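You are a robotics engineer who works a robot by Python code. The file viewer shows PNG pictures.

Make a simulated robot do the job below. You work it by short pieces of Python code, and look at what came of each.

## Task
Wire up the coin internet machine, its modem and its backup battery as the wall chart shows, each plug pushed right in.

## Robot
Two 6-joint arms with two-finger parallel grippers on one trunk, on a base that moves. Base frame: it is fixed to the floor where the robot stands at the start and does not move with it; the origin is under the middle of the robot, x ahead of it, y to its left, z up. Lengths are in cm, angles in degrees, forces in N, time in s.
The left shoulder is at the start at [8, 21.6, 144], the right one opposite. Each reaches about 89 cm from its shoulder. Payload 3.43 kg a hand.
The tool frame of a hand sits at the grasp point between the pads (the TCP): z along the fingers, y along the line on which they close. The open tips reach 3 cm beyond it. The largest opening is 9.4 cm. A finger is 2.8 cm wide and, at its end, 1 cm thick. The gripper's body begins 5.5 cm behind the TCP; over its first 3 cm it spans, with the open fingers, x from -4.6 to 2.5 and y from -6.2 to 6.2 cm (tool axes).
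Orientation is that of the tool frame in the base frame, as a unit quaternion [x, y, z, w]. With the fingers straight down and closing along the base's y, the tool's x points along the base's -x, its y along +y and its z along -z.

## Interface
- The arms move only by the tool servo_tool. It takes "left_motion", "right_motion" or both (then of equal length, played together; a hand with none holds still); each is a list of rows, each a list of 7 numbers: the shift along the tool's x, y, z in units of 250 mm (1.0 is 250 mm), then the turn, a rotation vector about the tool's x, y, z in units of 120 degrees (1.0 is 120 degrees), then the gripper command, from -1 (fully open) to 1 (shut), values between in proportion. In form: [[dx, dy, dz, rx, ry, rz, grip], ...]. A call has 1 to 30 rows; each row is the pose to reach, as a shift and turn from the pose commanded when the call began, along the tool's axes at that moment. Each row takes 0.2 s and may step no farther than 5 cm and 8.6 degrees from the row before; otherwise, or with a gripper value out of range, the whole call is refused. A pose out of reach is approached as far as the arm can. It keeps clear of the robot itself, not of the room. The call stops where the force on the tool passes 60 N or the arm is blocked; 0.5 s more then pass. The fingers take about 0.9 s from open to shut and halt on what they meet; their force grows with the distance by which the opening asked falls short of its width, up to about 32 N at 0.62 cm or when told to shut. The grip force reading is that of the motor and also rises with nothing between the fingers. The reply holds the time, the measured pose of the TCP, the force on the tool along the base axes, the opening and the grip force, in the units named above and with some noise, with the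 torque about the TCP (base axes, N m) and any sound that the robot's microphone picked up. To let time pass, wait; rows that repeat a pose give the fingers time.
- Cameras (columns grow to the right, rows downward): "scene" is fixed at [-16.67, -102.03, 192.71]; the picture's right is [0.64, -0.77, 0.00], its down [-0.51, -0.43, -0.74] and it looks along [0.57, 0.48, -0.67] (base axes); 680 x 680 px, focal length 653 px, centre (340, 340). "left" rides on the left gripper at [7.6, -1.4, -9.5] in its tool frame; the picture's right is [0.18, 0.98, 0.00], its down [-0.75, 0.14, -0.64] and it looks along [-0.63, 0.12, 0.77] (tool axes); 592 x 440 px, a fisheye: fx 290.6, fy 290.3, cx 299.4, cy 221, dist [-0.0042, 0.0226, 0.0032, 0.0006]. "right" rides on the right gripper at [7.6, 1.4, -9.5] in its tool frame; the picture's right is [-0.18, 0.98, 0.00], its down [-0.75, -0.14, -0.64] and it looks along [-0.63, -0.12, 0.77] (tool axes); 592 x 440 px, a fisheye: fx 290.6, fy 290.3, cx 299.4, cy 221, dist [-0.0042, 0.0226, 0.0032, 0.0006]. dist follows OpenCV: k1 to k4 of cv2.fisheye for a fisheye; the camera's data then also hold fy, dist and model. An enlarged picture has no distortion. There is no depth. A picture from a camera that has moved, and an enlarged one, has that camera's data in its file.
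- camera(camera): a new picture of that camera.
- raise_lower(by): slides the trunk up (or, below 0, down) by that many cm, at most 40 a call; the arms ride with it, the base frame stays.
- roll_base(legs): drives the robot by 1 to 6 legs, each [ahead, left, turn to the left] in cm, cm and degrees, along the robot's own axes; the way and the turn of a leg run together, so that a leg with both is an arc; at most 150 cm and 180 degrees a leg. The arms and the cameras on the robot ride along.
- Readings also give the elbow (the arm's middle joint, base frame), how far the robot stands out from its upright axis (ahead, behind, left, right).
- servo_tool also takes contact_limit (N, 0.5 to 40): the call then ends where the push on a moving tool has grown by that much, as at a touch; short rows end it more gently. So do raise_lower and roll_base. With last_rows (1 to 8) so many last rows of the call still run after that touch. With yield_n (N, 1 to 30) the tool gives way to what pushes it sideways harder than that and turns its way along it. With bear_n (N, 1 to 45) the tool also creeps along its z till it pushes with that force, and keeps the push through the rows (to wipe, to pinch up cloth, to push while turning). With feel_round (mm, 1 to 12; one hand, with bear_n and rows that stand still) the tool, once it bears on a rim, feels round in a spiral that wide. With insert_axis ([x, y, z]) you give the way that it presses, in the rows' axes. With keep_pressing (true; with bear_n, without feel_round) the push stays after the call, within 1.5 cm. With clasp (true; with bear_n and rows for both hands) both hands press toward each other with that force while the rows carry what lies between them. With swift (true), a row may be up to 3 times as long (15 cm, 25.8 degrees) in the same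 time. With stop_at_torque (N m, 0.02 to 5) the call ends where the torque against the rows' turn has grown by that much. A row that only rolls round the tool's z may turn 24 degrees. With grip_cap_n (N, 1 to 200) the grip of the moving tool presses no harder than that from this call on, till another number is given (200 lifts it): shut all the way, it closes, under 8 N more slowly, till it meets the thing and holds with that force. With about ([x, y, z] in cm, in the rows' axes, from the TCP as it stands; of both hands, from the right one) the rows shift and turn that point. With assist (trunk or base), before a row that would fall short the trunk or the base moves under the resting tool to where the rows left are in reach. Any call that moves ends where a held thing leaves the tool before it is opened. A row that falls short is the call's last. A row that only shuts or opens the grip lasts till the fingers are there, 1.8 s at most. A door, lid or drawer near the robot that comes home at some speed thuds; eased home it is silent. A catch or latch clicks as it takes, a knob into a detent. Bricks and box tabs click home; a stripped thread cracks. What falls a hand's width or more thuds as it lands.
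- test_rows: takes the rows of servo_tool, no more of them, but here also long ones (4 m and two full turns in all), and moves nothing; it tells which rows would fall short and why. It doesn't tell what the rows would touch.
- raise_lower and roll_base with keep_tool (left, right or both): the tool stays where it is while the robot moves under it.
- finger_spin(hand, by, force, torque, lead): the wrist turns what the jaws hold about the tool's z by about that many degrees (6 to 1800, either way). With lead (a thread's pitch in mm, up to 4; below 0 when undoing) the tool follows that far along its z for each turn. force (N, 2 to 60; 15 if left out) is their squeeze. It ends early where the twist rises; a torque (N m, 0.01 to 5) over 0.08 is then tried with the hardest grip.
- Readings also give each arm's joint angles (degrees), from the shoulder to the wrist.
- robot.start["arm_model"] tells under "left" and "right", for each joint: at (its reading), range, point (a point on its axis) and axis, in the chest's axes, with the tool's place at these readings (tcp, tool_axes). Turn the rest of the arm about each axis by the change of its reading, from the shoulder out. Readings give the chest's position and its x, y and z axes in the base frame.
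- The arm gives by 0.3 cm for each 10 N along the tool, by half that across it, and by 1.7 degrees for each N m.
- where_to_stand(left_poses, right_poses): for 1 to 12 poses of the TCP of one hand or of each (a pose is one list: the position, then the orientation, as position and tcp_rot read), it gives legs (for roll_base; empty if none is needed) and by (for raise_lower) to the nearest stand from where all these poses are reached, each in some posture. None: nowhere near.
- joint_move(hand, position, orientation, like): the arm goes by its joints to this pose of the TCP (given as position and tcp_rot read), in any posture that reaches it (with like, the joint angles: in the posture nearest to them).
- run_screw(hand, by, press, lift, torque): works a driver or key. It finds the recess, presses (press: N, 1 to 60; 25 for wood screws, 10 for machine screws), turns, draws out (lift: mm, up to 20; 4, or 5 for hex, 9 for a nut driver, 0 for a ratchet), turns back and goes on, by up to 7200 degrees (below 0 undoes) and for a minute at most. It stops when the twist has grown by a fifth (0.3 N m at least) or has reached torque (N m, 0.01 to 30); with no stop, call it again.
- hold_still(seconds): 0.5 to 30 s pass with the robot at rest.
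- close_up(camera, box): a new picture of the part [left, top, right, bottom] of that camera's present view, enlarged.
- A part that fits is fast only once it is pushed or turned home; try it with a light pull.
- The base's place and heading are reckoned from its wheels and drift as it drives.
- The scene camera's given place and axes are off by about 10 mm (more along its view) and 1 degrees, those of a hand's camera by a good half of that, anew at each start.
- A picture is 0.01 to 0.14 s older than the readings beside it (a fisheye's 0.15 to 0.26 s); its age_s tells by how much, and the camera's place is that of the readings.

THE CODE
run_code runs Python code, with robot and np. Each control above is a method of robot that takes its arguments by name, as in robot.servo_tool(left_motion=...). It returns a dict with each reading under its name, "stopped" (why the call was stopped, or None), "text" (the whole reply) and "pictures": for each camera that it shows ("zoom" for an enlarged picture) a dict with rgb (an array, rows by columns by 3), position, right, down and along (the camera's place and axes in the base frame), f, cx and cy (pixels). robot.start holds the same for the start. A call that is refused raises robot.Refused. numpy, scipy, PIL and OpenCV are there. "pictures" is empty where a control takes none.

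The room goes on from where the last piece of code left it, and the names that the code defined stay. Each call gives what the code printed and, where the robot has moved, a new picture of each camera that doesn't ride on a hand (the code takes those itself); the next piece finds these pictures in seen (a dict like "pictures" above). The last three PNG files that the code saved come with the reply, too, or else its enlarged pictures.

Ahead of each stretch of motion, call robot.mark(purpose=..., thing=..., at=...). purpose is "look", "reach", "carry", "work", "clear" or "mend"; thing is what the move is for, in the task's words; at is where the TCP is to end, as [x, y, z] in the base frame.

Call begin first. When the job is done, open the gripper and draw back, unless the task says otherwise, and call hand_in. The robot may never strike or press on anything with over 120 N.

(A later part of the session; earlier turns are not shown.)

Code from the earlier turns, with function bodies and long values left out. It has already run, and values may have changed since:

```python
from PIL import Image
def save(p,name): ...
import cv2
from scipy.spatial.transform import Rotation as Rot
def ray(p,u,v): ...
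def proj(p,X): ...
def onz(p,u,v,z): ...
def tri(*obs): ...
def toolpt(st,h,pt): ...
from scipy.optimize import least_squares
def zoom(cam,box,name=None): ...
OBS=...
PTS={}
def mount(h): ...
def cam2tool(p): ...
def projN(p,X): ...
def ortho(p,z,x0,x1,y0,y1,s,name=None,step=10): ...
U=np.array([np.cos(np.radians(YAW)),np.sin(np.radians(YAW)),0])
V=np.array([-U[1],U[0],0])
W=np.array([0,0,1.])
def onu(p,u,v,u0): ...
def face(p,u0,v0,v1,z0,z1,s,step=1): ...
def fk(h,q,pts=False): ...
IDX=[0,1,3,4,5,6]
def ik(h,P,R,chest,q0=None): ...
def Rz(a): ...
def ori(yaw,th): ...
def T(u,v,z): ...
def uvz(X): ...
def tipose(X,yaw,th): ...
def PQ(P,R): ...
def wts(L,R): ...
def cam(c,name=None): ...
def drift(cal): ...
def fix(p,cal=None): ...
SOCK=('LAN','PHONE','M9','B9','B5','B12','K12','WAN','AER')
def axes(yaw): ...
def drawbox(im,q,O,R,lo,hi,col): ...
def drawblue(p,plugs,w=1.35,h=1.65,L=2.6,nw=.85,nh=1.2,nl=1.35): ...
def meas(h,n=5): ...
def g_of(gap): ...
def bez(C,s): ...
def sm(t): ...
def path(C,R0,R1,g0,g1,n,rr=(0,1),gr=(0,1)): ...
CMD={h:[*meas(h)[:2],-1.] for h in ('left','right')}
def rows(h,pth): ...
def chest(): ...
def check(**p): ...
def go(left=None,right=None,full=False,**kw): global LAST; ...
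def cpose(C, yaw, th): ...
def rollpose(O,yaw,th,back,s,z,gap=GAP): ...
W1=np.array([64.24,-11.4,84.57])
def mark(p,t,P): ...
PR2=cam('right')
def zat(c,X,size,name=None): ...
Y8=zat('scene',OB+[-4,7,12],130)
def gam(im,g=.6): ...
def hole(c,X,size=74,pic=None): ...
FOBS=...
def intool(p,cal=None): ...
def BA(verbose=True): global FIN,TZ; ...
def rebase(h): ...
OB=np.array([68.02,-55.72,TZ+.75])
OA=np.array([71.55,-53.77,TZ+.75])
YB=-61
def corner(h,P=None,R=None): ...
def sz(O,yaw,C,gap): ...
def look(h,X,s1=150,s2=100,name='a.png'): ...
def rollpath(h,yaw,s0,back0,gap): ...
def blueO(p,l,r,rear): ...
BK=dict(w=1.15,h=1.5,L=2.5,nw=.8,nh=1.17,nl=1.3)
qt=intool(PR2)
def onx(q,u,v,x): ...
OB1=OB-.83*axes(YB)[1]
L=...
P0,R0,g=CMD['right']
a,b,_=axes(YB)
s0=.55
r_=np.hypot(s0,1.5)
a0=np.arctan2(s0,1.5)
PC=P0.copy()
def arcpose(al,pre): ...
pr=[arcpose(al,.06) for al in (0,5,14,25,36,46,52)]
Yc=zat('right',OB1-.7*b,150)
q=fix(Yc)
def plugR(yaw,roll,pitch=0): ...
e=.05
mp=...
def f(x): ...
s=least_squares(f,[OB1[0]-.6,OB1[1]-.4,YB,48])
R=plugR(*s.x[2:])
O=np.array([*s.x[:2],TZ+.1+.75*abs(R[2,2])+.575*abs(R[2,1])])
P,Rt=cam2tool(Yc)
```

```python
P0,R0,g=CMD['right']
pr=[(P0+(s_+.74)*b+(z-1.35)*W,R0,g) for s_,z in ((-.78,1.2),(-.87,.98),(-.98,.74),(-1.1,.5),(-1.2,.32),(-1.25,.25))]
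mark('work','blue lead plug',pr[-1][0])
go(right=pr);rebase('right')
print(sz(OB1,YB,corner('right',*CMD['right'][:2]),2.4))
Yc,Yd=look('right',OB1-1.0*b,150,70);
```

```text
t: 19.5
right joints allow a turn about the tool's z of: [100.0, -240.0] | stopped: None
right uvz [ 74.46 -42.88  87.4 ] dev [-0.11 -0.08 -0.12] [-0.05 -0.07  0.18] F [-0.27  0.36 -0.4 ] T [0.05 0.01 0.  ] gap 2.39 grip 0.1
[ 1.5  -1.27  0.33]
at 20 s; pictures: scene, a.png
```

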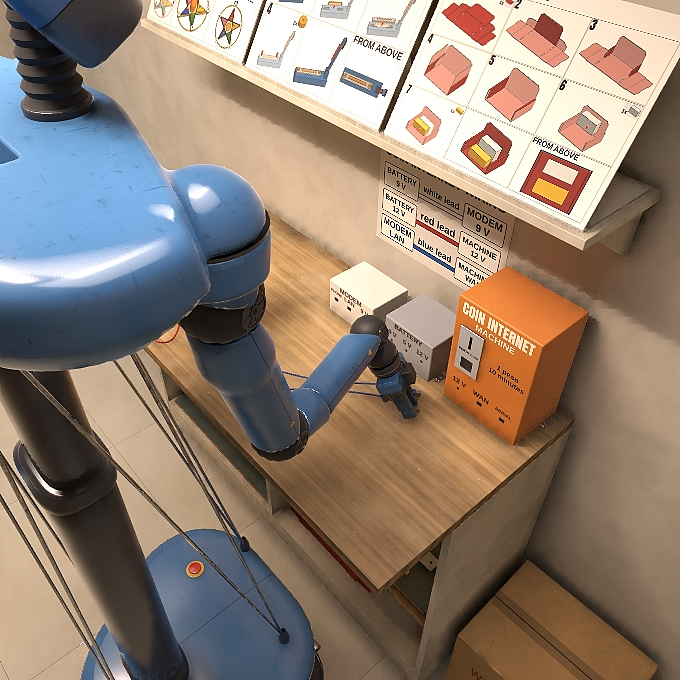

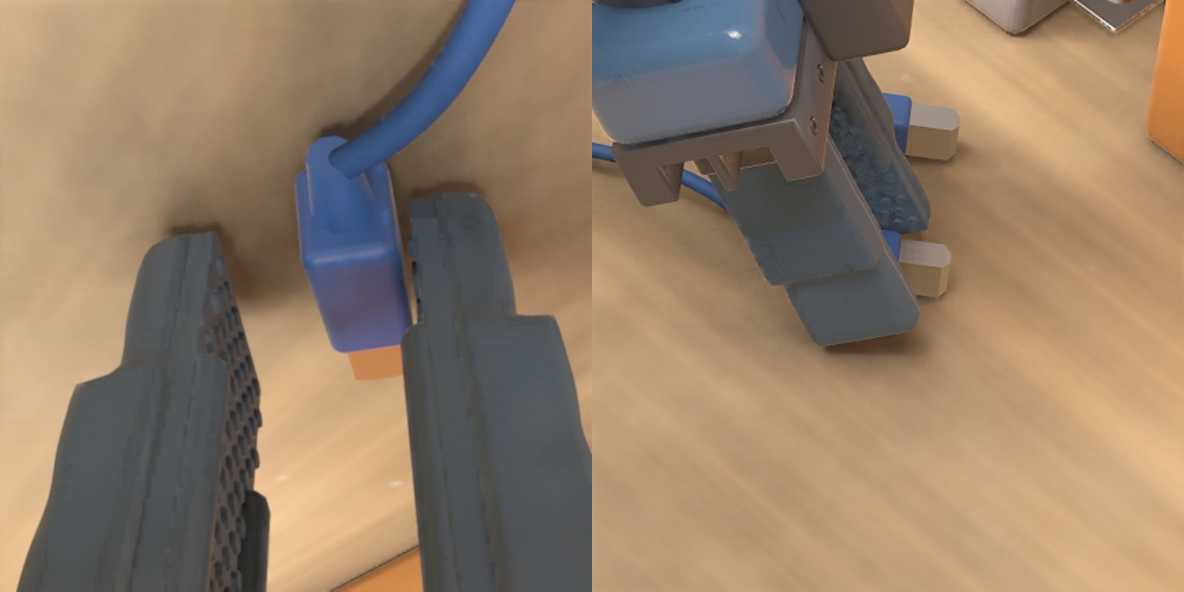

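```python
P,R=cam2tool(PR2)
for (u,v),(u2,v2) in (((726,319),(361,442)),((708,376),(341,404))):
    X,e=tri((fix(PR2),u-592,v),(fix(Y8),u2,v2));print(R.T@(X-P),e)
for (u2,v2),z in (((462,418),-5.6),((463,381),-7.4)):
    o,d=ray(fix(Y8),u2,v2);o=R.T@(o-P);d=R.T@d;print(o+d*(z-o[2])/d[2])
print('blue body',[onx(qt,u-592,v,2.2) for u,v in ((705,400),(1090,385),(694,439),(1106,439))])
Yc=zat('right',OB1-.8*a,110);Yd=zat('scene',OB1,70)
Image.fromarray(gam(np.hstack([drawblue(Yc,[(OB1,Rz(YB))],**BK),cv2.resize(drawblue(Yd,[(OB1,Rz(YB)),(OA,Rz(YB))],**BK),(592,592))]),.7)).save('a.png')
def Rax(ax,deg): return Rot.from_rotvec(np.array(ax,float)*np.radians(deg)).as_matrix()
for th in (26,34,40):
    R=Rax(U,87)@ori(-10,th);P=PTS['WAN']-2.6*U+.5*V-R@[1.35,0,3]
    for dz in (0,-5,-8,-12):
        cp,cR=chest();q,e=ik('right',P,R,(cp+[0,0,dz],cR),[30,30,0,50,90,-90,-20]);print(th,dz,q[IDX].round(0),round(e,2),'elbow',uvz(cp+[0,0,dz]+cR@fk('right',q,True)[2][3]),'wrist',uvz(P-20.5*R[:,2]))
```

```text
[ 2.19 -4.76 -5.42] [0.02, 0.02]
[ 2.27 -4.52 -7.37] [0.07, 0.07]
[-2.23 -4.8  -5.6 ]
[-3.01 -4.71 -7.4 ]
blue body [array([ 2.2 , -4.53, -7.99]), array([ 2.2 ,  4.43, -7.99]), array([ 2.2 , -4.53, -9.06]), array([ 2.2 ,  4.42, -9.17])]
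26 0 [ 31.  37.  12.  84. -84. -42.] 4.16 elbow [ 51.04 -61.79 117.53] wrist [ 73.16 -75.32  89.87]
26 -5 [ 32.  40.  12.  84. -89. -39.] 1.66 elbow [ 52.08 -62.51 113.77] wrist [ 73.16 -75.32  89.87]
26 -8 [ 32.  42.  12.  85. -92. -37.] 0.23 elbow [ 52.75 -62.92 111.6 ] wrist [ 73.16 -75.32  89.87]
26 -12 [ 32.  30.  42.  86. -94. -19.] 0.0 elbow [ 48.17 -60.13 102.77] wrist [ 73.16 -75.32  89.87]
34 0 [ 32.  35.  12.  89. -81. -44.] 2.67 elbow [ 50.22 -61.4  116.71] wrist [ 70.22 -73.85  89.8 ]
34 -5 [ 32.  38.  12.  90. -86. -41.] 0.09 elbow [ 51.26 -62.17 112.89] wrist [ 70.22 -73.85  89.8 ]
34 -8 [ 32.  27.  40.  89. -87. -24.] 0.0 elbow [ 46.51 -59.25 105.48] wrist [ 70.22 -73.85  89.8 ]
34 -12 [ 32.  22.  55.  88. -87. -14.] 0.0 elbow [ 44.45 -57.98 100.05] wrist [ 70.22 -73.85  89.8 ]
40 0 [ 32.  34.  12.  94. -79. -46.] 1.59 elbow [ 49.61 -60.99 116.08] wrist [ 68.17 -72.48  89.72]
40 -5 [ 32.  25.  37.  92. -81. -30.] 0.0 elbow [ 45.78 -58.76 107.93] wrist [ 68.17 -72.48  89.72]
40 -8 [ 32.  21.  50.  91. -81. -21.] 0.0 elbow [ 43.59 -57.42 103.52] wrist [ 68.17 -72.48  89.72]
40 -12 [ 32.  17.  63.  89. -81. -11.] 0.0 elbow [ 42.01 -56.45  98.66] wrist [ 68.17 -72.48  89.72]
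at 20 s; pictures: a.png
```

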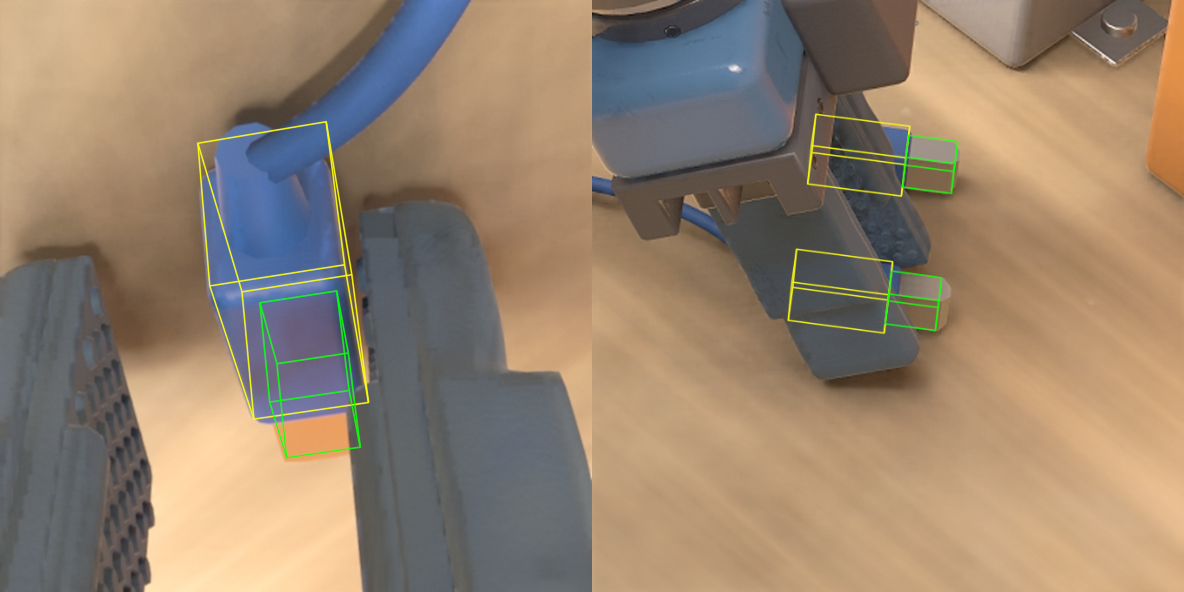

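```python
OB2=OB1+.2*a+.02*b;YB=-61.5;a,b,_=axes(YB)
Pg,Rg=cpose(np.r_[OB2[:2],TZ+.25]-2.55*a,YB,35)
P0,R0,g=CMD['right'];pr=path([P0,(P0+Pg)/2+[0,0,.2],Pg],R0,Rg,g,g,4)+[(Pg,Rg,1.)]
mark('reach','blue lead plug',Pg);go(right=pr);rebase('right')
Yc,Yd=look('right',OB2-.5*a,130,70);print(sz(OB2,YB,corner('right',*CMD['right'][:2]),1.15))
```

```text
t: 21.4
right joints allow a turn about the tool's z of: [90.0, -250.0] | stopped: None
right uvz [ 74.12 -41.42  87.32] dev [-0.07 -0.17 -0.01] [-0.24 -0.09  0.01] F [0.01 0.51 0.4 ] T [0.02 0.02 0.04] gap 1.07 grip 32.2
[ 2.5  -0.14  0.27]
at 21 s; pictures: scene, a.png
```

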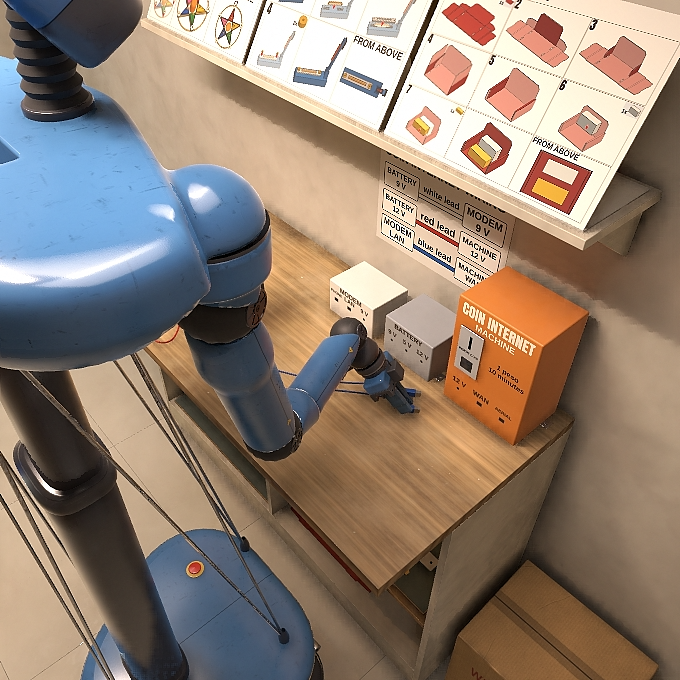

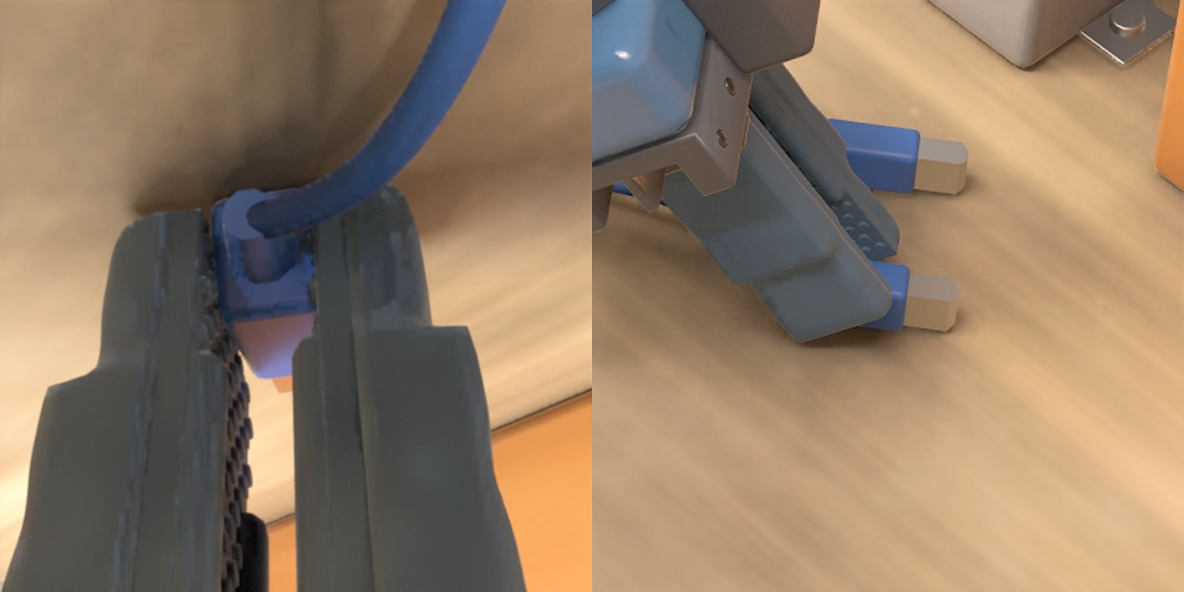

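```python
P,R=CMD['right'][:2];Ot=R.T@(np.r_[OB2[:2],TZ+.77]-P);Ot[1]=0;Rp=ori(0,35).T;print(Ot,Rp)
def held(p,Ot,Rp,pose=None):
    P,R=pose or cam2tool(p);return [(P+R@Ot,R@Rp)]
Image.fromarray(gam(np.hstack([drawblue(Yc,held(Yc,Ot,Rp),**BK),cv2.resize(drawblue(Yd,held(Yd,Ot,Rp,CMD['right'][:2]),**BK),(592,592))]),.7)).save('a.png')
Rw=Rax(U,90)@ori(-10,35);Rw=Rax(Rw[:,0],3.0)@Rw;print('tool z',uvz(Rw[:,2]),'plug axis',uvz(Rw@Rp[:,0]))
tip_t=Ot+1.3*Rp[:,0]
Pw=PTS['WAN']-1.5*U+.7*W-Rw@tip_t
def lowest(P,R):
    C=np.array([[x,y,z] for x in(-2.5,2.5) for y in(-4.8,4.8) for z in(-5.4,-11)]+[[x,y,z] for x in (6,9.8) for y in(-3.2,3.2) for z in(-8,-12)]);X=P+C@R.T;return X[:,2].min()-TZ,(X@U).max()
print(lowest(Pw-.7*W,Rw))
Pu=Pw+8*W
pr=path([P,P+[0,0,9],Pu-4*U+1*W,Pu],R,Rw,1,1,20,rr=(.08,1))
print(np.array([lowest(*x[:2]) for x in pr]).T)
P0,R0,g=CMD['left'];PL_,RL_=cpose(np.r_[W1[:2],TZ+11.5]-2.7*axes(-88)[0],-88,27);pl=path([P0,PL_],R0,RL_,g,g,20)
check(left=pl,right=pr)
```

```text
[-0.98  0.    4.03] [[-0.82  0.   -0.57]
 [ 0.    1.    0.  ]
 [ 0.57  0.   -0.82]]
tool z [ 0.57  0.82 -0.05] plug axis [ 1.   -0.   -0.03]
(np.float64(0.6293567829708309), np.float64(78.02854985305368))
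[[ 4.54  5.    5.78  6.83  8.03  9.29 10.48 11.52 12.02 12.19 12.18 12.02
  11.74 11.39 10.98 10.55 10.12  9.72  9.44  9.33]
 [77.19 77.18 77.09 76.91 76.66 76.37 76.05 75.74 75.46 75.24 75.1  75.08
  75.17 75.39 75.75 76.24 76.83 77.43 77.87 78.03]]
left qmin [  24.    3.  103.   21. -115.  -96.] qmax [  28.    4.  108.   29. -109.  -94.] err 0.65 step 0.4 0.5
right qmin [-24.  -5.  55. -35. -88. -16.] qmax [ 34.  19. 108.  88. -64.  79.] err 0.0 step 1.6 8.0
left hand would fall short: row 15, 16, 17, 18, 19, 20 (row 15: joint 5 at its end (1 is at the shoulder); short by 0.4 cm and 0.0 degrees; the last pose is in reach with the trunk moved by 5.0 cm; with assist the robot looks for a place from which the rows are in reach)
at 21 s; pictures: scene, a.png
```

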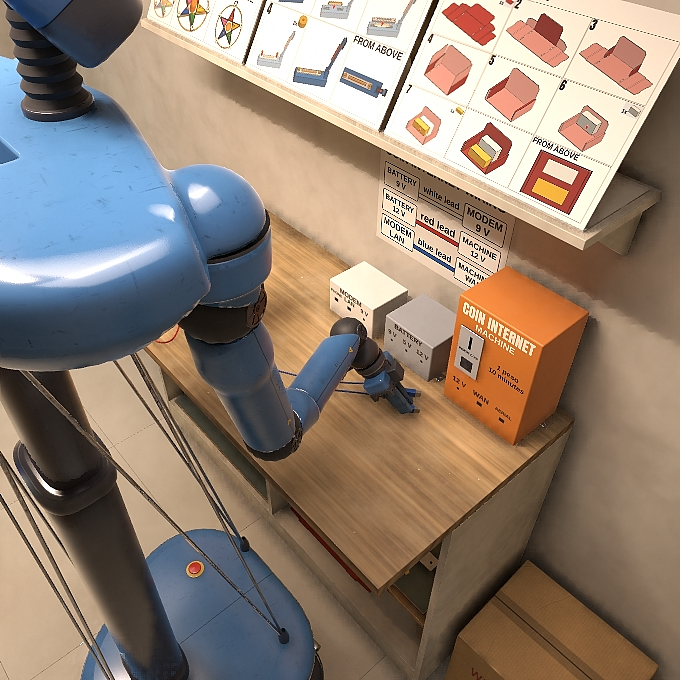

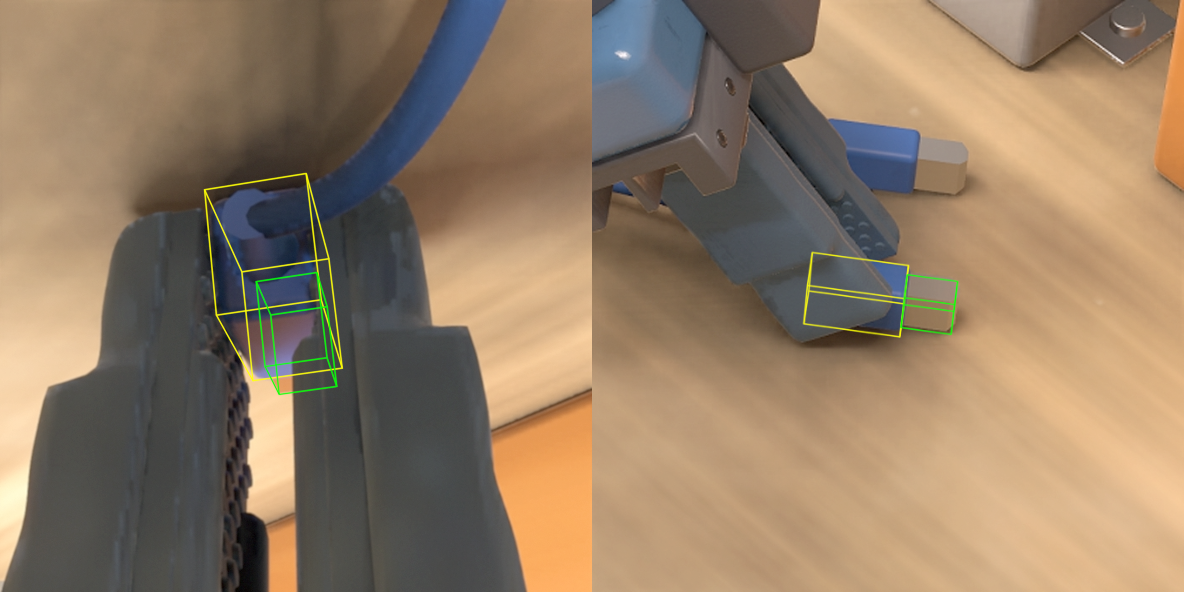

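```python
Pu=Pw+7*W
pr=path([P,P+[0,0,9],Pu-4*U+1*W,Pu],R,Rw,1,1,20,rr=(.08,1))
PL_,RL_=cpose(np.r_[W1[:2],TZ+10]-2.7*axes(-88)[0],-88,25);pl=path([P0,PL_],R0,RL_,g,g,20)
mark('carry','blue lead plug to machine WAN',Pw)
r=go(left=pl,right=pr)
if not r['stopped']:
    LAST=robot.raise_lower(by=-7);print(LAST['stopped'],LAST['left_ft_force'],LAST['right_ft_force'],LAST['chest position'])
rebase('left');rebase('right');print(uvz(CMD['right'][0]-Pw))
Yc=zat('right',PTS['WAN']-1.5*U,130);Yd=zat('scene',PTS['WAN']-3*U,70)
def both(h,draw=drawblue,kw=BK,name='a.png'):
    Image.fromarray(gam(np.hstack([cv2.resize(draw(Yc,held(Yc,Ot,Rp),**kw),(592,592)),cv2.resize(draw(Yd,held(Yd,Ot,Rp,CMD[h][:2]),**kw),(592,592))]),.75)).save(name)
both('right');cam('right','b.png');
```

```text
t: 25.7
left joints allow a turn about the tool's z of: [70.0, -260.0]
right joints allow a turn about the tool's z of: [190.0, -150.0] | stopped: None
left uvz [64.71  2.7  97.16] dev [0.04 0.09 0.02] [ 0.41 -0.14 -0.06] F [-0.96  0.85 -0.2 ] T [-0.01 -0.    0.  ] gap 3.01 grip 0.1
right uvz [ 79.09 -56.78  96.66] dev [ 0.16  0.1  -0.03] [0.07 0.13 0.07] F [1.03 0.49 0.4 ] T [-0.    0.02  0.01] gap 1.07 grip 31.9
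None [-0.4, 0.4, -0.1] [-0.7, -0.4, 0.3] [16.46, -30.81, 137.05]
[ 0.11  0.12 -0.01]
at 27 s; pictures: scene, a.png, b.png
```

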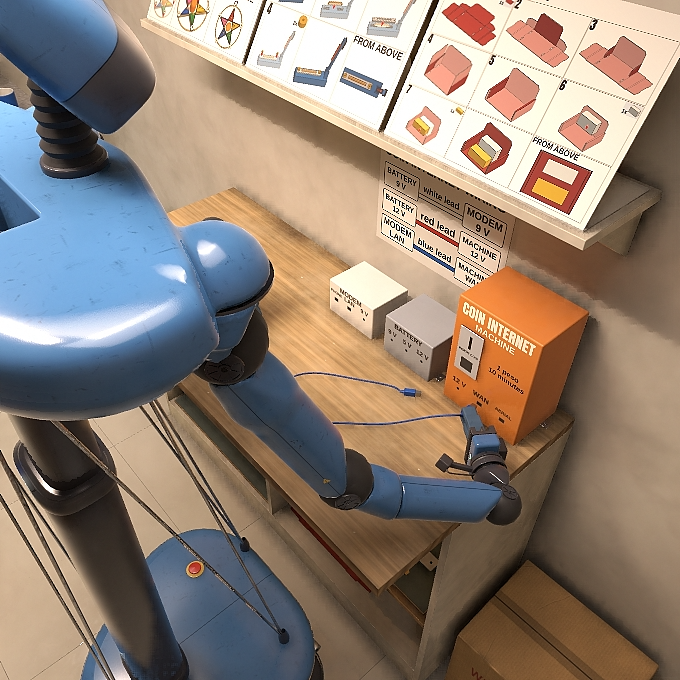

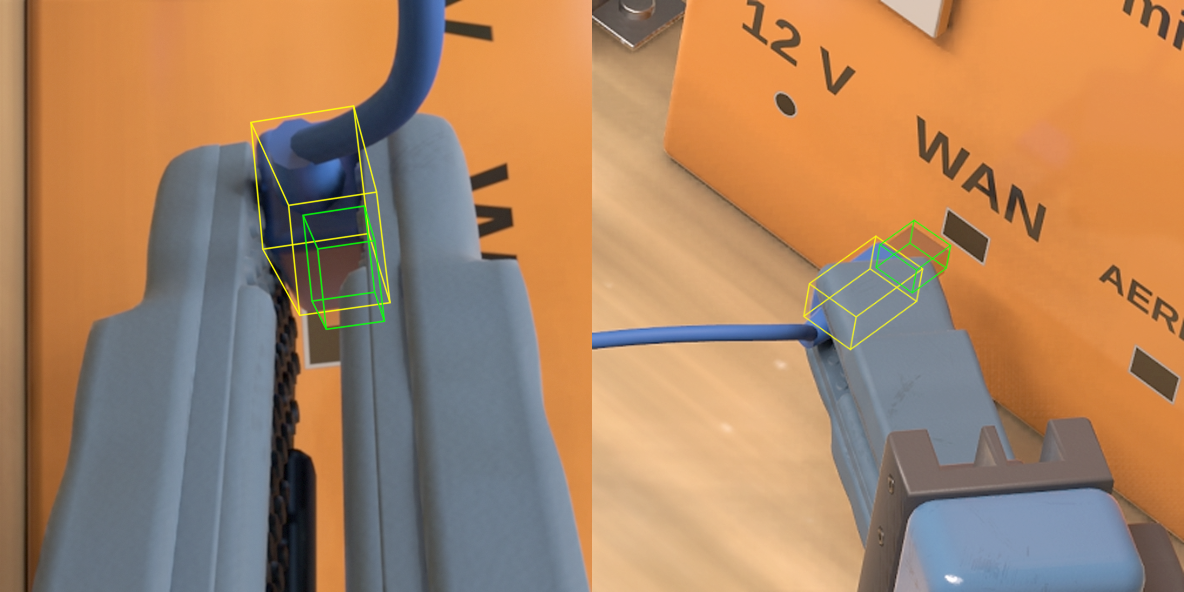

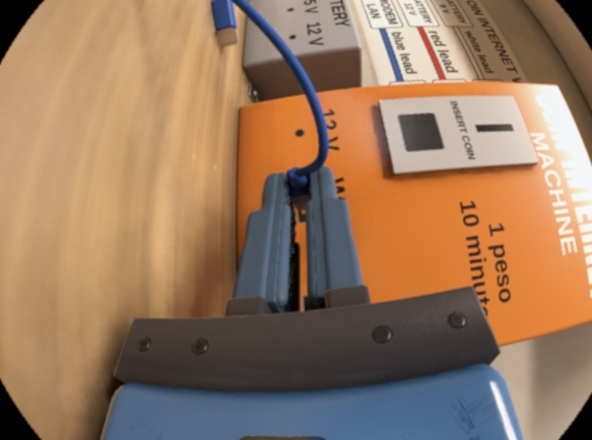

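```python
UF=84.85
def hole(c,X,size=74,pic=None,rr=.7):
    p=pic or zat(c,X,size);q=fix(p);uv=proj(q,X);g=cv2.GaussianBlur(np.asarray(p['rgb'])[...,0].astype(float),(0,0),1)
    u,v=uv.round().astype(int);rad=int(np.linalg.norm(proj(q,X+rr*V)-uv))+4
    sub=g[max(v-rad,0):v+rad,max(u-rad,0):u+rad];thr=(np.percentile(sub,2)+np.percentile(sub,70))/2
    n,lab,stt,cen=cv2.connectedComponentsWithStats((g<thr).astype(np.uint8))
    i=min([j for j in range(1,n) if stt[j,4]>40 and max(stt[j,2:4])<3*rad],key=lambda j:np.linalg.norm(cen[j]-uv))
    print('hole px',cen[i].round(1),'pred',uv.round(1),'size',stt[i,2:4],'-> uvz',uvz(onu(p,*cen[i],UF)),'was',uvz(X));return (p,*cen[i])
o=hole('right',PTS['K12']);OBS['K12'].append(o)
print(uvz(onu(Yc,310,363,UF))+[0,.645,.46],uvz(PTS['WAN']))
print(uvz(cam2tool(Yc)[0]-CMD['right'][0]))
P,R=CMD['right'][:2];print('tip',uvz(P+R@tip_t))
```

```text
hole px [324.8 287.4] pred [296.7 310.6] size [69 64] -> uvz [ 84.85 -47.95  89.03] was [ 84.85 -48.15  88.74]
[ 84.85 -53.98  89.05] [ 84.85 -54.14  88.74]
[-0.06  0.06  0.06]
tip [ 83.45 -54.02  89.41]
at 27 s; pictures: 169_zoom.png
```

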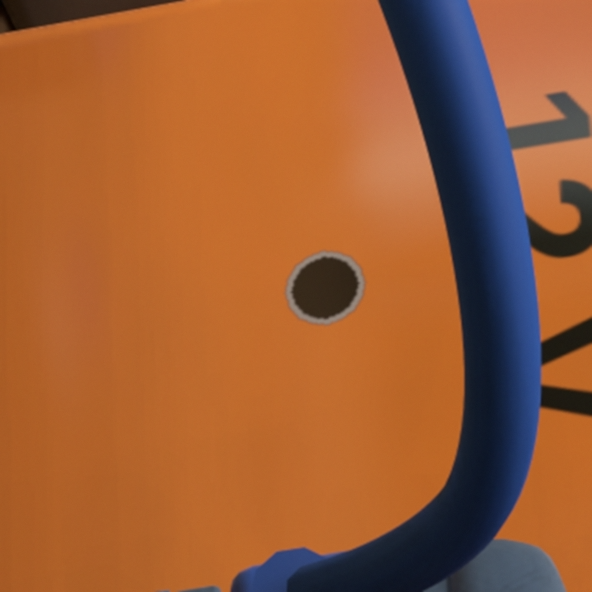

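```python
TZ0=83.98;BA(SOCK)
X=onu(*OBS['K12'][-1],UF)-6.0*V;Pc,Rc=cam2tool(Yc);d=X-(Pc+Rc@tip_t);print('tip to socket',uvz(d))
P,R,g=CMD['right'];Pm=P+d   # tip at the mouth
pr=[(Pm+x*U+f*(P-Pm-((P-Pm)@U)*U),R,1.) for x,f in ((-1.1,.6),(-.7,.15),(-.35,0),(-.15,0),(0,0),(.15,0),(.3,0),(.45,0),(.6,0))]
mark('work','blue lead plug into machine WAN',Pm+1.3*U);go(right=pr,contact_limit=6);rebase('right')
print('tip depth',uvz(CMD['right'][0]-Pm))
Yc=zat('right',PTS['WAN']-1.5*U,130);Yd=zat('scene',PTS['WAN']-2*U,56);Image.fromarray(gam(np.hstack([cv2.resize(z['rgb'],(592,592)) for z in (Yc,Yd)]),.8)).save('a.png')
```

```text
LAN [ 84.8  -12.46  88.86] [0.06, 0.03, 0.01, 0.05]
PHONE [84.82 -7.65 88.87] [0.05, 0.02, 0.03]
M9 [ 84.82 -17.83  88.86] [0.08, 0.04, 0.1]
B9 [ 84.84 -27.5   88.87] [0.06, 0.02, 0.05]
B5 [ 84.84 -32.3   88.86] [0.1, 0.02, 0.05, 0.02]
K12 [ 84.81 -48.09  88.89] [0.03, 0.05, 0.07, 0.15]
WAN [ 84.82 -54.09  88.87] [0.02, 0.09, 0.06, 0.08]
AER [ 84.82 -60.07  88.88] [0.03, 0.08, 0.06]
B12 [ 84.81 -37.11  88.87] [0.01, 0.02]
0.03 0.01 0.01 0.01 0.03 0.02 0.0 0.01 0.03 0.02 {'scene': array([-0.52,  0.69,  0.5 ,  0.68,  0.74, -0.69]), 'left': array([-0.11,  0.33,  0.34,  0.  , -0.22, -0.81]), 'right': array([ 0.13, -0.01, -0.38, -0.13, -0.57, -0.29]), 'D': array([-0.01, -0.02, -0.07,  0.43, -0.15,  0.04])} [83.97  1.36  2.92  0.06]
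tip to socket [ 1.46 -0.05 -0.44]
t: 29.8
right joints allow a turn about the tool's z of: [190.0, -150.0]
stopped in row 9 (right hand): the force on the tool changed by as much as was asked; the commanded pose now lies on the row's line, as far along as the tool got | stopped: stopped in row 9 (right hand): the force on the tool changed by as much as was asked; the commanded pose now lies on the row's line, as far along as the tool got
right uvz [ 80.74 -56.85  89.34] dev [-0.35 -0.05  0.1 ] [-0.05  0.08 -0.28] F [-1.   -2.41 -1.  ] T [-0.06  0.08 -0.08] gap 1.07 grip 32.0
tip depth [ 0.2  -0.02  0.08]
at 30 s; pictures: scene, a.png
```

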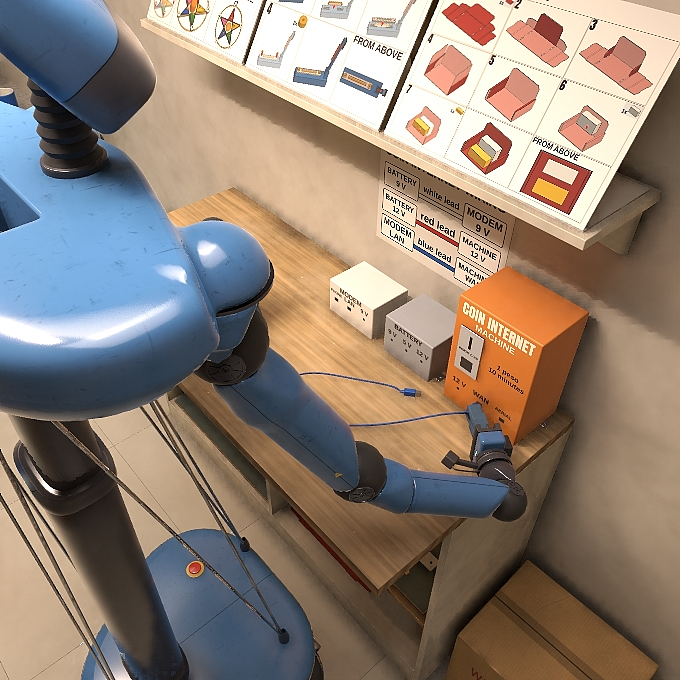

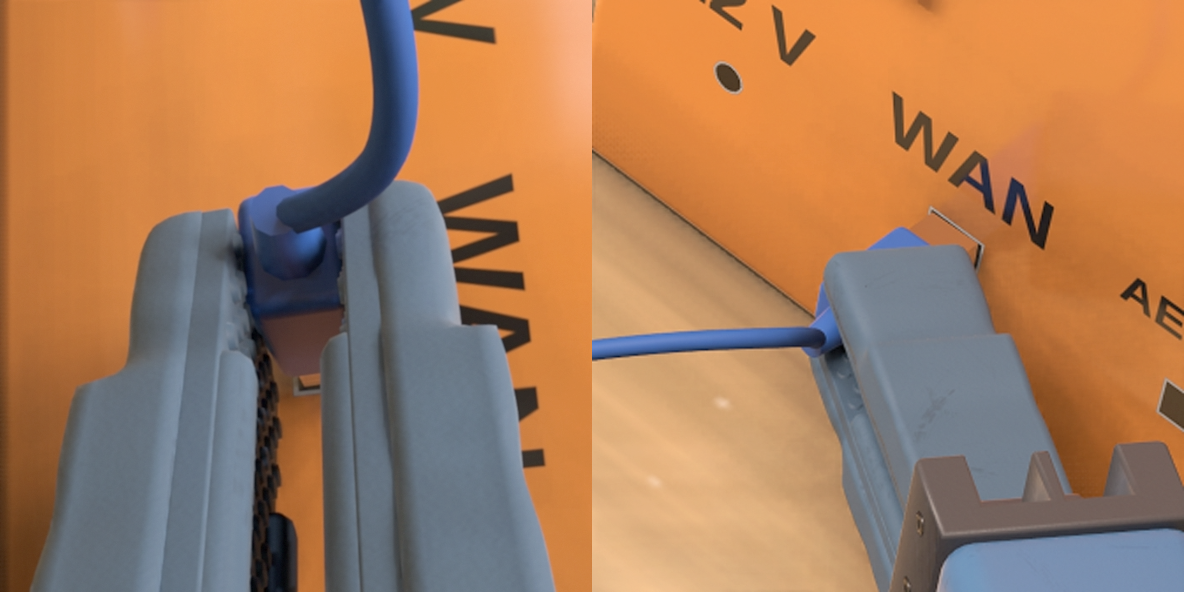

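```python
P,R,g=CMD['right']
pr=[(P-.1*V-.06*W+x*U,R,1.) for x in (0.02,.15,.3,.45,.6,.75,.9,1.05,1.2,1.35,1.5)]
go(right=pr,contact_limit=18);rebase('right')
print('tip depth',uvz(CMD['right'][0]-Pm))
def peek(h,S,name='a.png'):
    global Yc,Yd
    Yc=zat(h,PTS[S]-1.5*U,130);Yd=zat('scene',PTS[S]-2*U,56);Image.fromarray(gam(np.hstack([cv2.resize(z['rgb'],(592,592)) for z in (Yc,Yd)]),.8)).save(name)
peek('right','WAN')
```

```text
t: 32.2
right joints allow a turn about the tool's z of: [190.0, -140.0]
heard: snap | stopped: None
right uvz [ 81.65 -56.9   89.22] dev [-0.54  0.03 -0.04] [ 0.13 -0.21  0.86] F [-15.99  -2.01   0.9 ] T [-0.   -0.05  0.3 ] gap 1.07 grip 32.2
tip depth [ 1.07 -0.08  0.02]
at 32 s; pictures: scene, a.png
```

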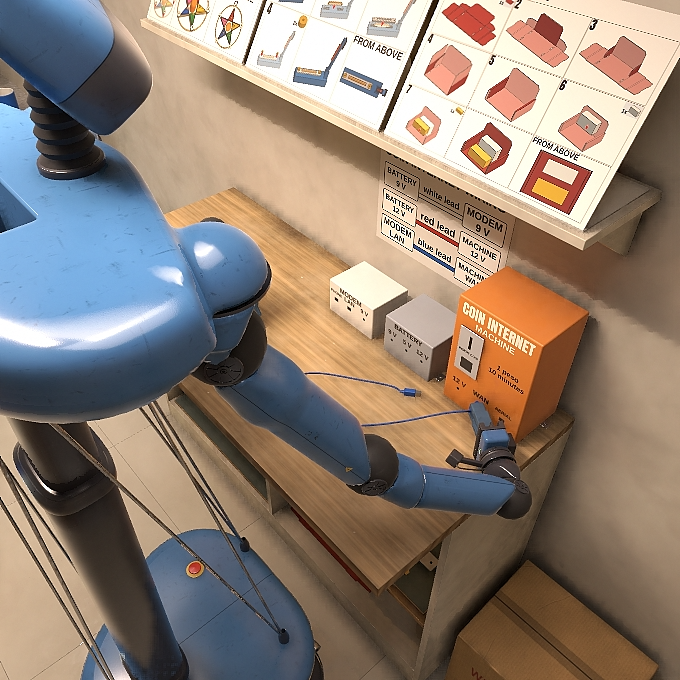

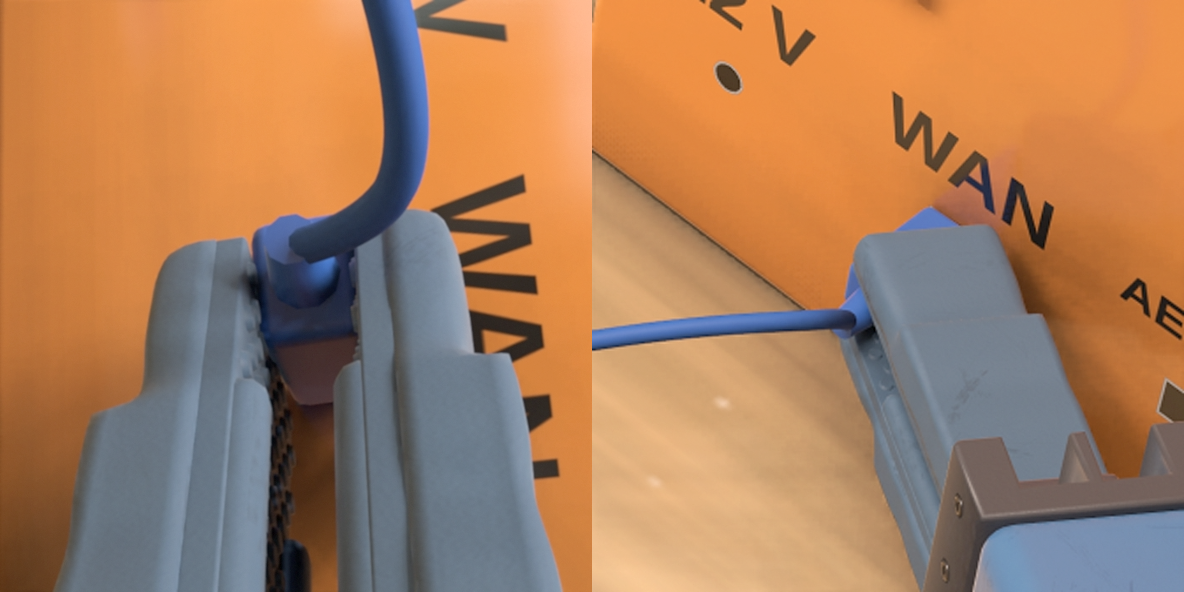

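```python
CMD['right']=list(pr[-1]);P,R,g=CMD['right']
pr=[(P-x*U,R,1.) for x in (.3,.58,.68,.68)]
mark('work','blue lead plug, light pull',pr[-1][0]);go(right=pr,contact_limit=25)
print('tip depth',uvz(cam2tool(cam('right'))[0]-Pm))
peek('right','WAN');Ye=zat('scene',OA,60)
Image.fromarray(drawblue(Ye,[(OA,Rz(-60.7))],**BK)).save('b.png');cam('left','c.png');
```

```text
t: 33.2
right joints allow a turn about the tool's z of: [190.0, -150.0] | stopped: None
right uvz [ 81.62 -56.85  89.22] dev [ 0.11  0.07 -0.04] [ 0.01 -0.27  0.24] F [-3.02 -1.85  0.2 ] T [ 0.02 -0.05 -0.03] gap 1.07 grip 32.0
tip depth [ 1.06 -0.11  0.09]
at 33 s; pictures: scene, a.png, b.png, c.png
```

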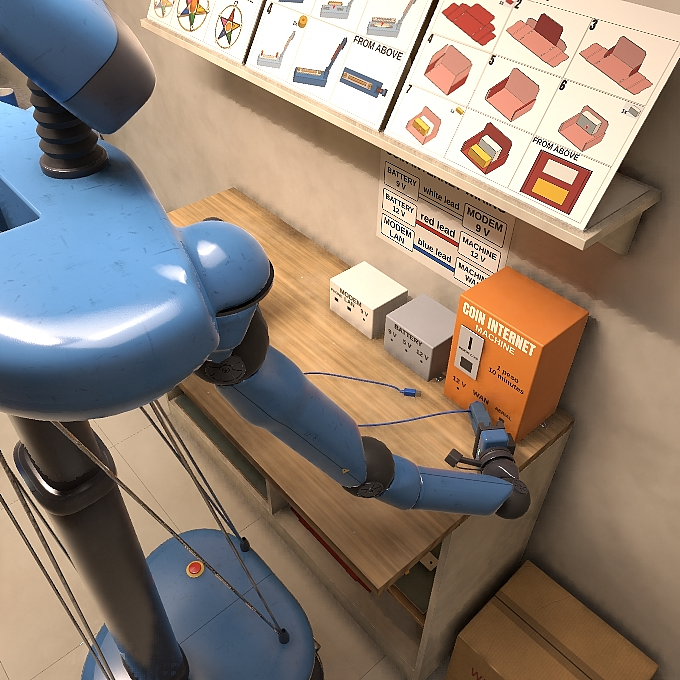

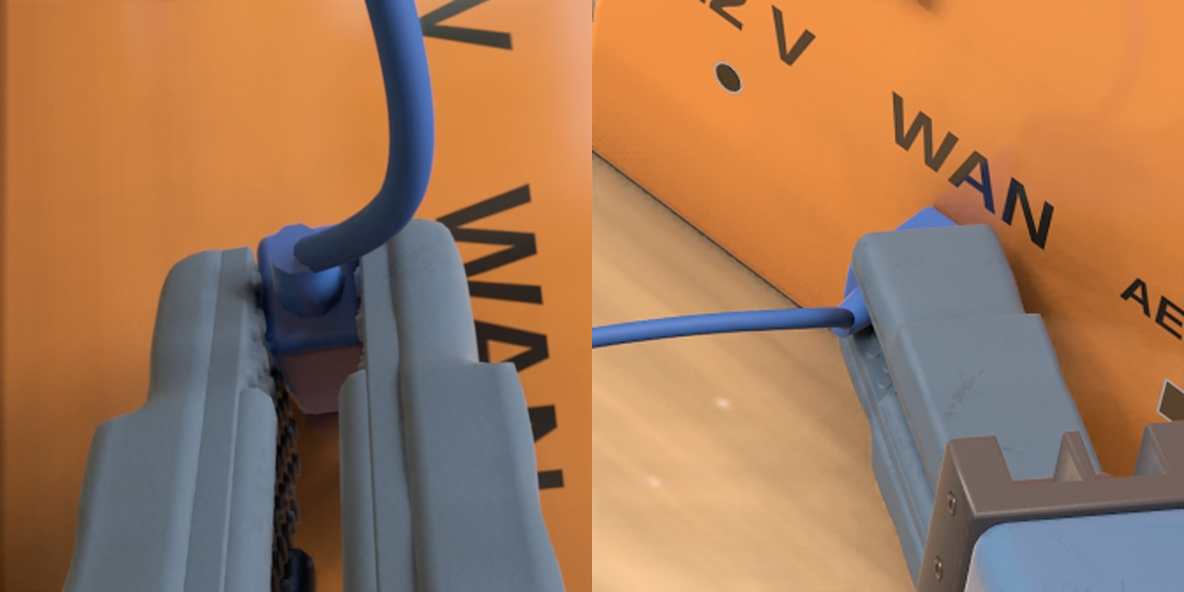

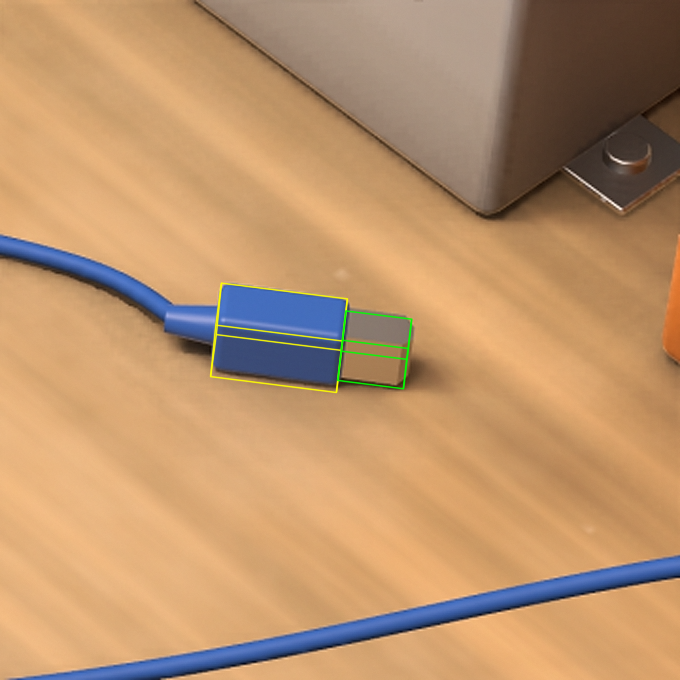

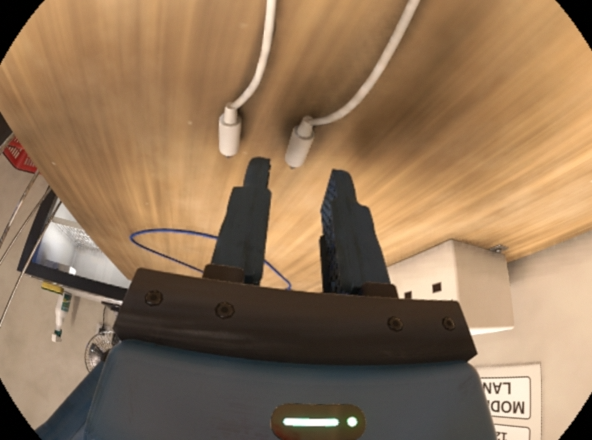

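```python
P,R,g=CMD['right']
r=go(right=[(P-x*U,R,1.) for x in (.2,.27)])
F=uvz(np.array(r['right_ft_force']));dep=uvz(np.array(r['right_position'])-Pm)[0];print(F,dep)
if F[0]>1.5 and dep>.85:
    P=P-.12*U;go_=g_of(2.8);Pe=P-9*R[:,2]+4*W
    mark('clear','blue lead plug',Pe)
    go(right=[(P,R,1.),(P,R,go_)]+path([P,P-5*R[:,2],Pe],R,R,go_,go_,6))
    YA=-60.7;a,b,_=axes(YA)
    Ph,Rh=cpose(np.r_[OA[:2],TZ+3.2]-2.55*a,YA,35)
    P0,R0,g=CMD['left'];pl=path([P0,P0+[0,-3,6],Ph+[-2,4,6],Ph],R0,Rh,g,g,14)
    check(left=pl)
    mark('reach','blue lead, second plug',Ph);go(left=pl);rebase('left')
    Yc=zat('left',OA,100);Yd=zat('scene',PTS['WAN']-2*U,56)
    Image.fromarray(gam(np.hstack([drawblue(Yc,[(np.r_[OA[:2],TZ+.75],Rz(YA))],**BK),cv2.resize(Yd['rgb'],(592,592))]),.75)).save('a.png');cam('right','b.png')
```

```text
t: 33.7
right joints allow a turn about the tool's z of: [190.0, -150.0] | stopped: None
right uvz [ 81.58 -56.77  89.24] dev [ 0.34  0.16 -0.02] [ 0.11 -0.22  0.13] F [3.14 0.05 1.1 ] T [ 0.03 -0.07 -0.1 ] gap 1.07 grip 32.2
[3.14 0.05 1.1 ] 1.082695285769928
t: 36.0
right joints allow a turn about the tool's z of: [180.0, -160.0] | stopped: None
right uvz [ 76.32 -64.39  93.68] dev [ 0.11 -0.12 -0.08] [ 0.04 -0.38 -0.01] F [-0.9  -0.67 -0.1 ] T [ 0.02  0.01 -0.06] gap 2.8 grip 0.1
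left qmin [ -30.    3.   84.   13. -115.  -93.] qmax [ 26.  19. 114.  29. -70. -22.] err 0.15 step 4.7 3.1
every row is in reach
t: 39.1
left joints allow a turn about the tool's z of: [150.0, -190.0] | stopped: None
left uvz [ 77.73 -38.16  90.24] dev [-0.07 -0.08 -0.17] [ 0.08 -0.15 -0.12] F [-0.07  0.39 -0.1 ] T [-0.02 -0.    0.01] gap 3.01 grip 0.1
at 39 s; pictures: scene, a.png, b.png
```

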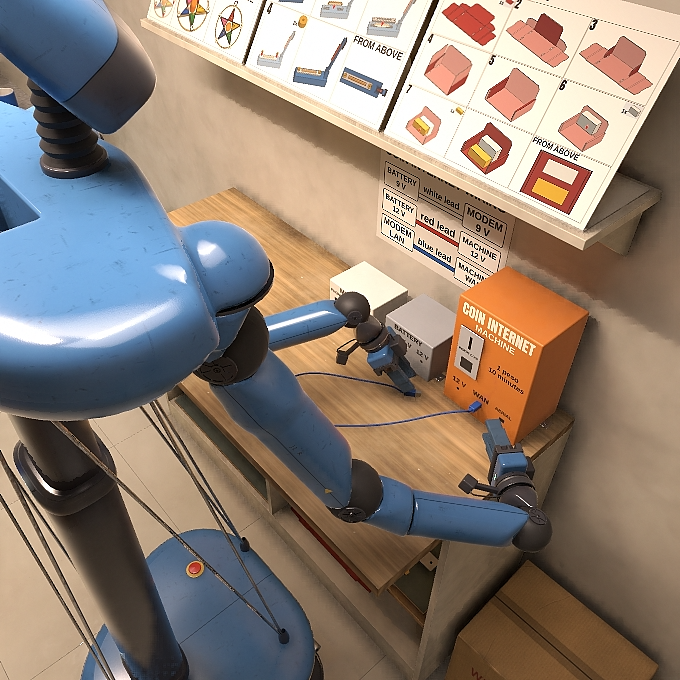

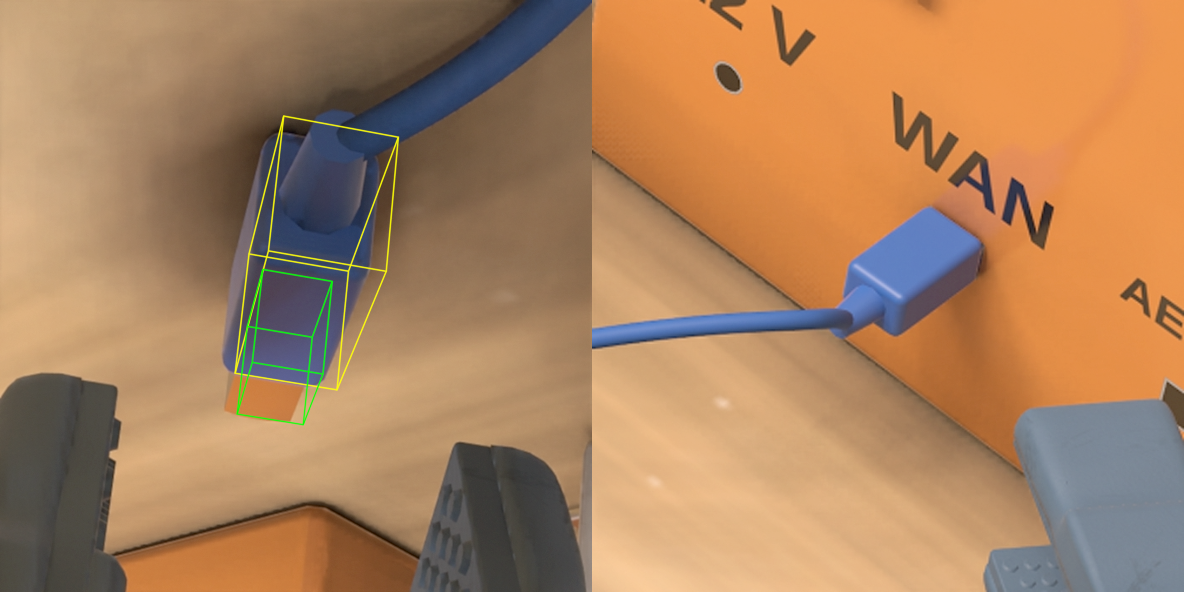

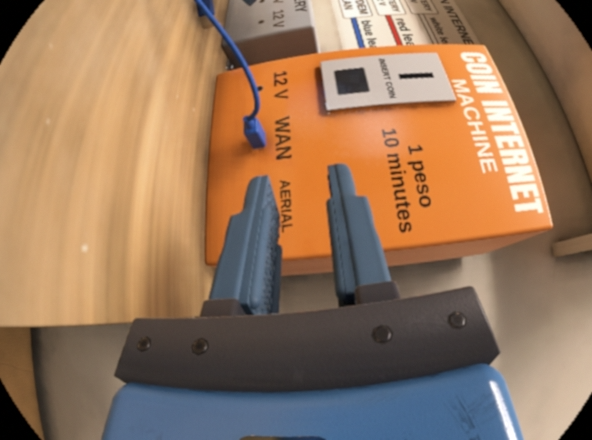

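```python
zat('right',PTS['WAN']-1*U,74,'b.png')
FOBS+=[(Yc,1,-1,3.01,117,387),(Yc,1,1,3.01,457,442)]
off=cam2tool(Yc)[0]-CMD['left'][0]
OA2=OA-.13*b-off
Pg,Rg=cpose(np.r_[OA2[:2],TZ+.2]-2.55*a,YA,35)
P0,R0,g=CMD['left'];pl=path([P0,Pg],R0,Rg,g,g_of(2.3),5)+[(Pg,Rg,1.)]
mark('reach','blue lead, second plug',Pg);go(left=pl);rebase('left')
P,R=CMD['left'][:2];Ot=R.T@(np.r_[OA2[:2],TZ+.72]-P);Ot[1]=0;Rp=ori(0,35).T;print(Ot)
Yc=zat('left',OA2-.5*a,130);Yd=zat('scene',OA2,60);both('left')
```

```text
t: 41.0
left joints allow a turn about the tool's z of: [140.0, -190.0] | stopped: None
left uvz [ 77.77 -38.1   87.53] dev [0.05 0.01 0.12] [ 0.05  0.03 -0.12] F [0.64 0.42 0.3 ] T [-0.01 -0.01  0.04] gap 1.05 grip 32.4
[-1.02  0.    4.1 ]
at 41 s; pictures: scene, b.png, a.png
```

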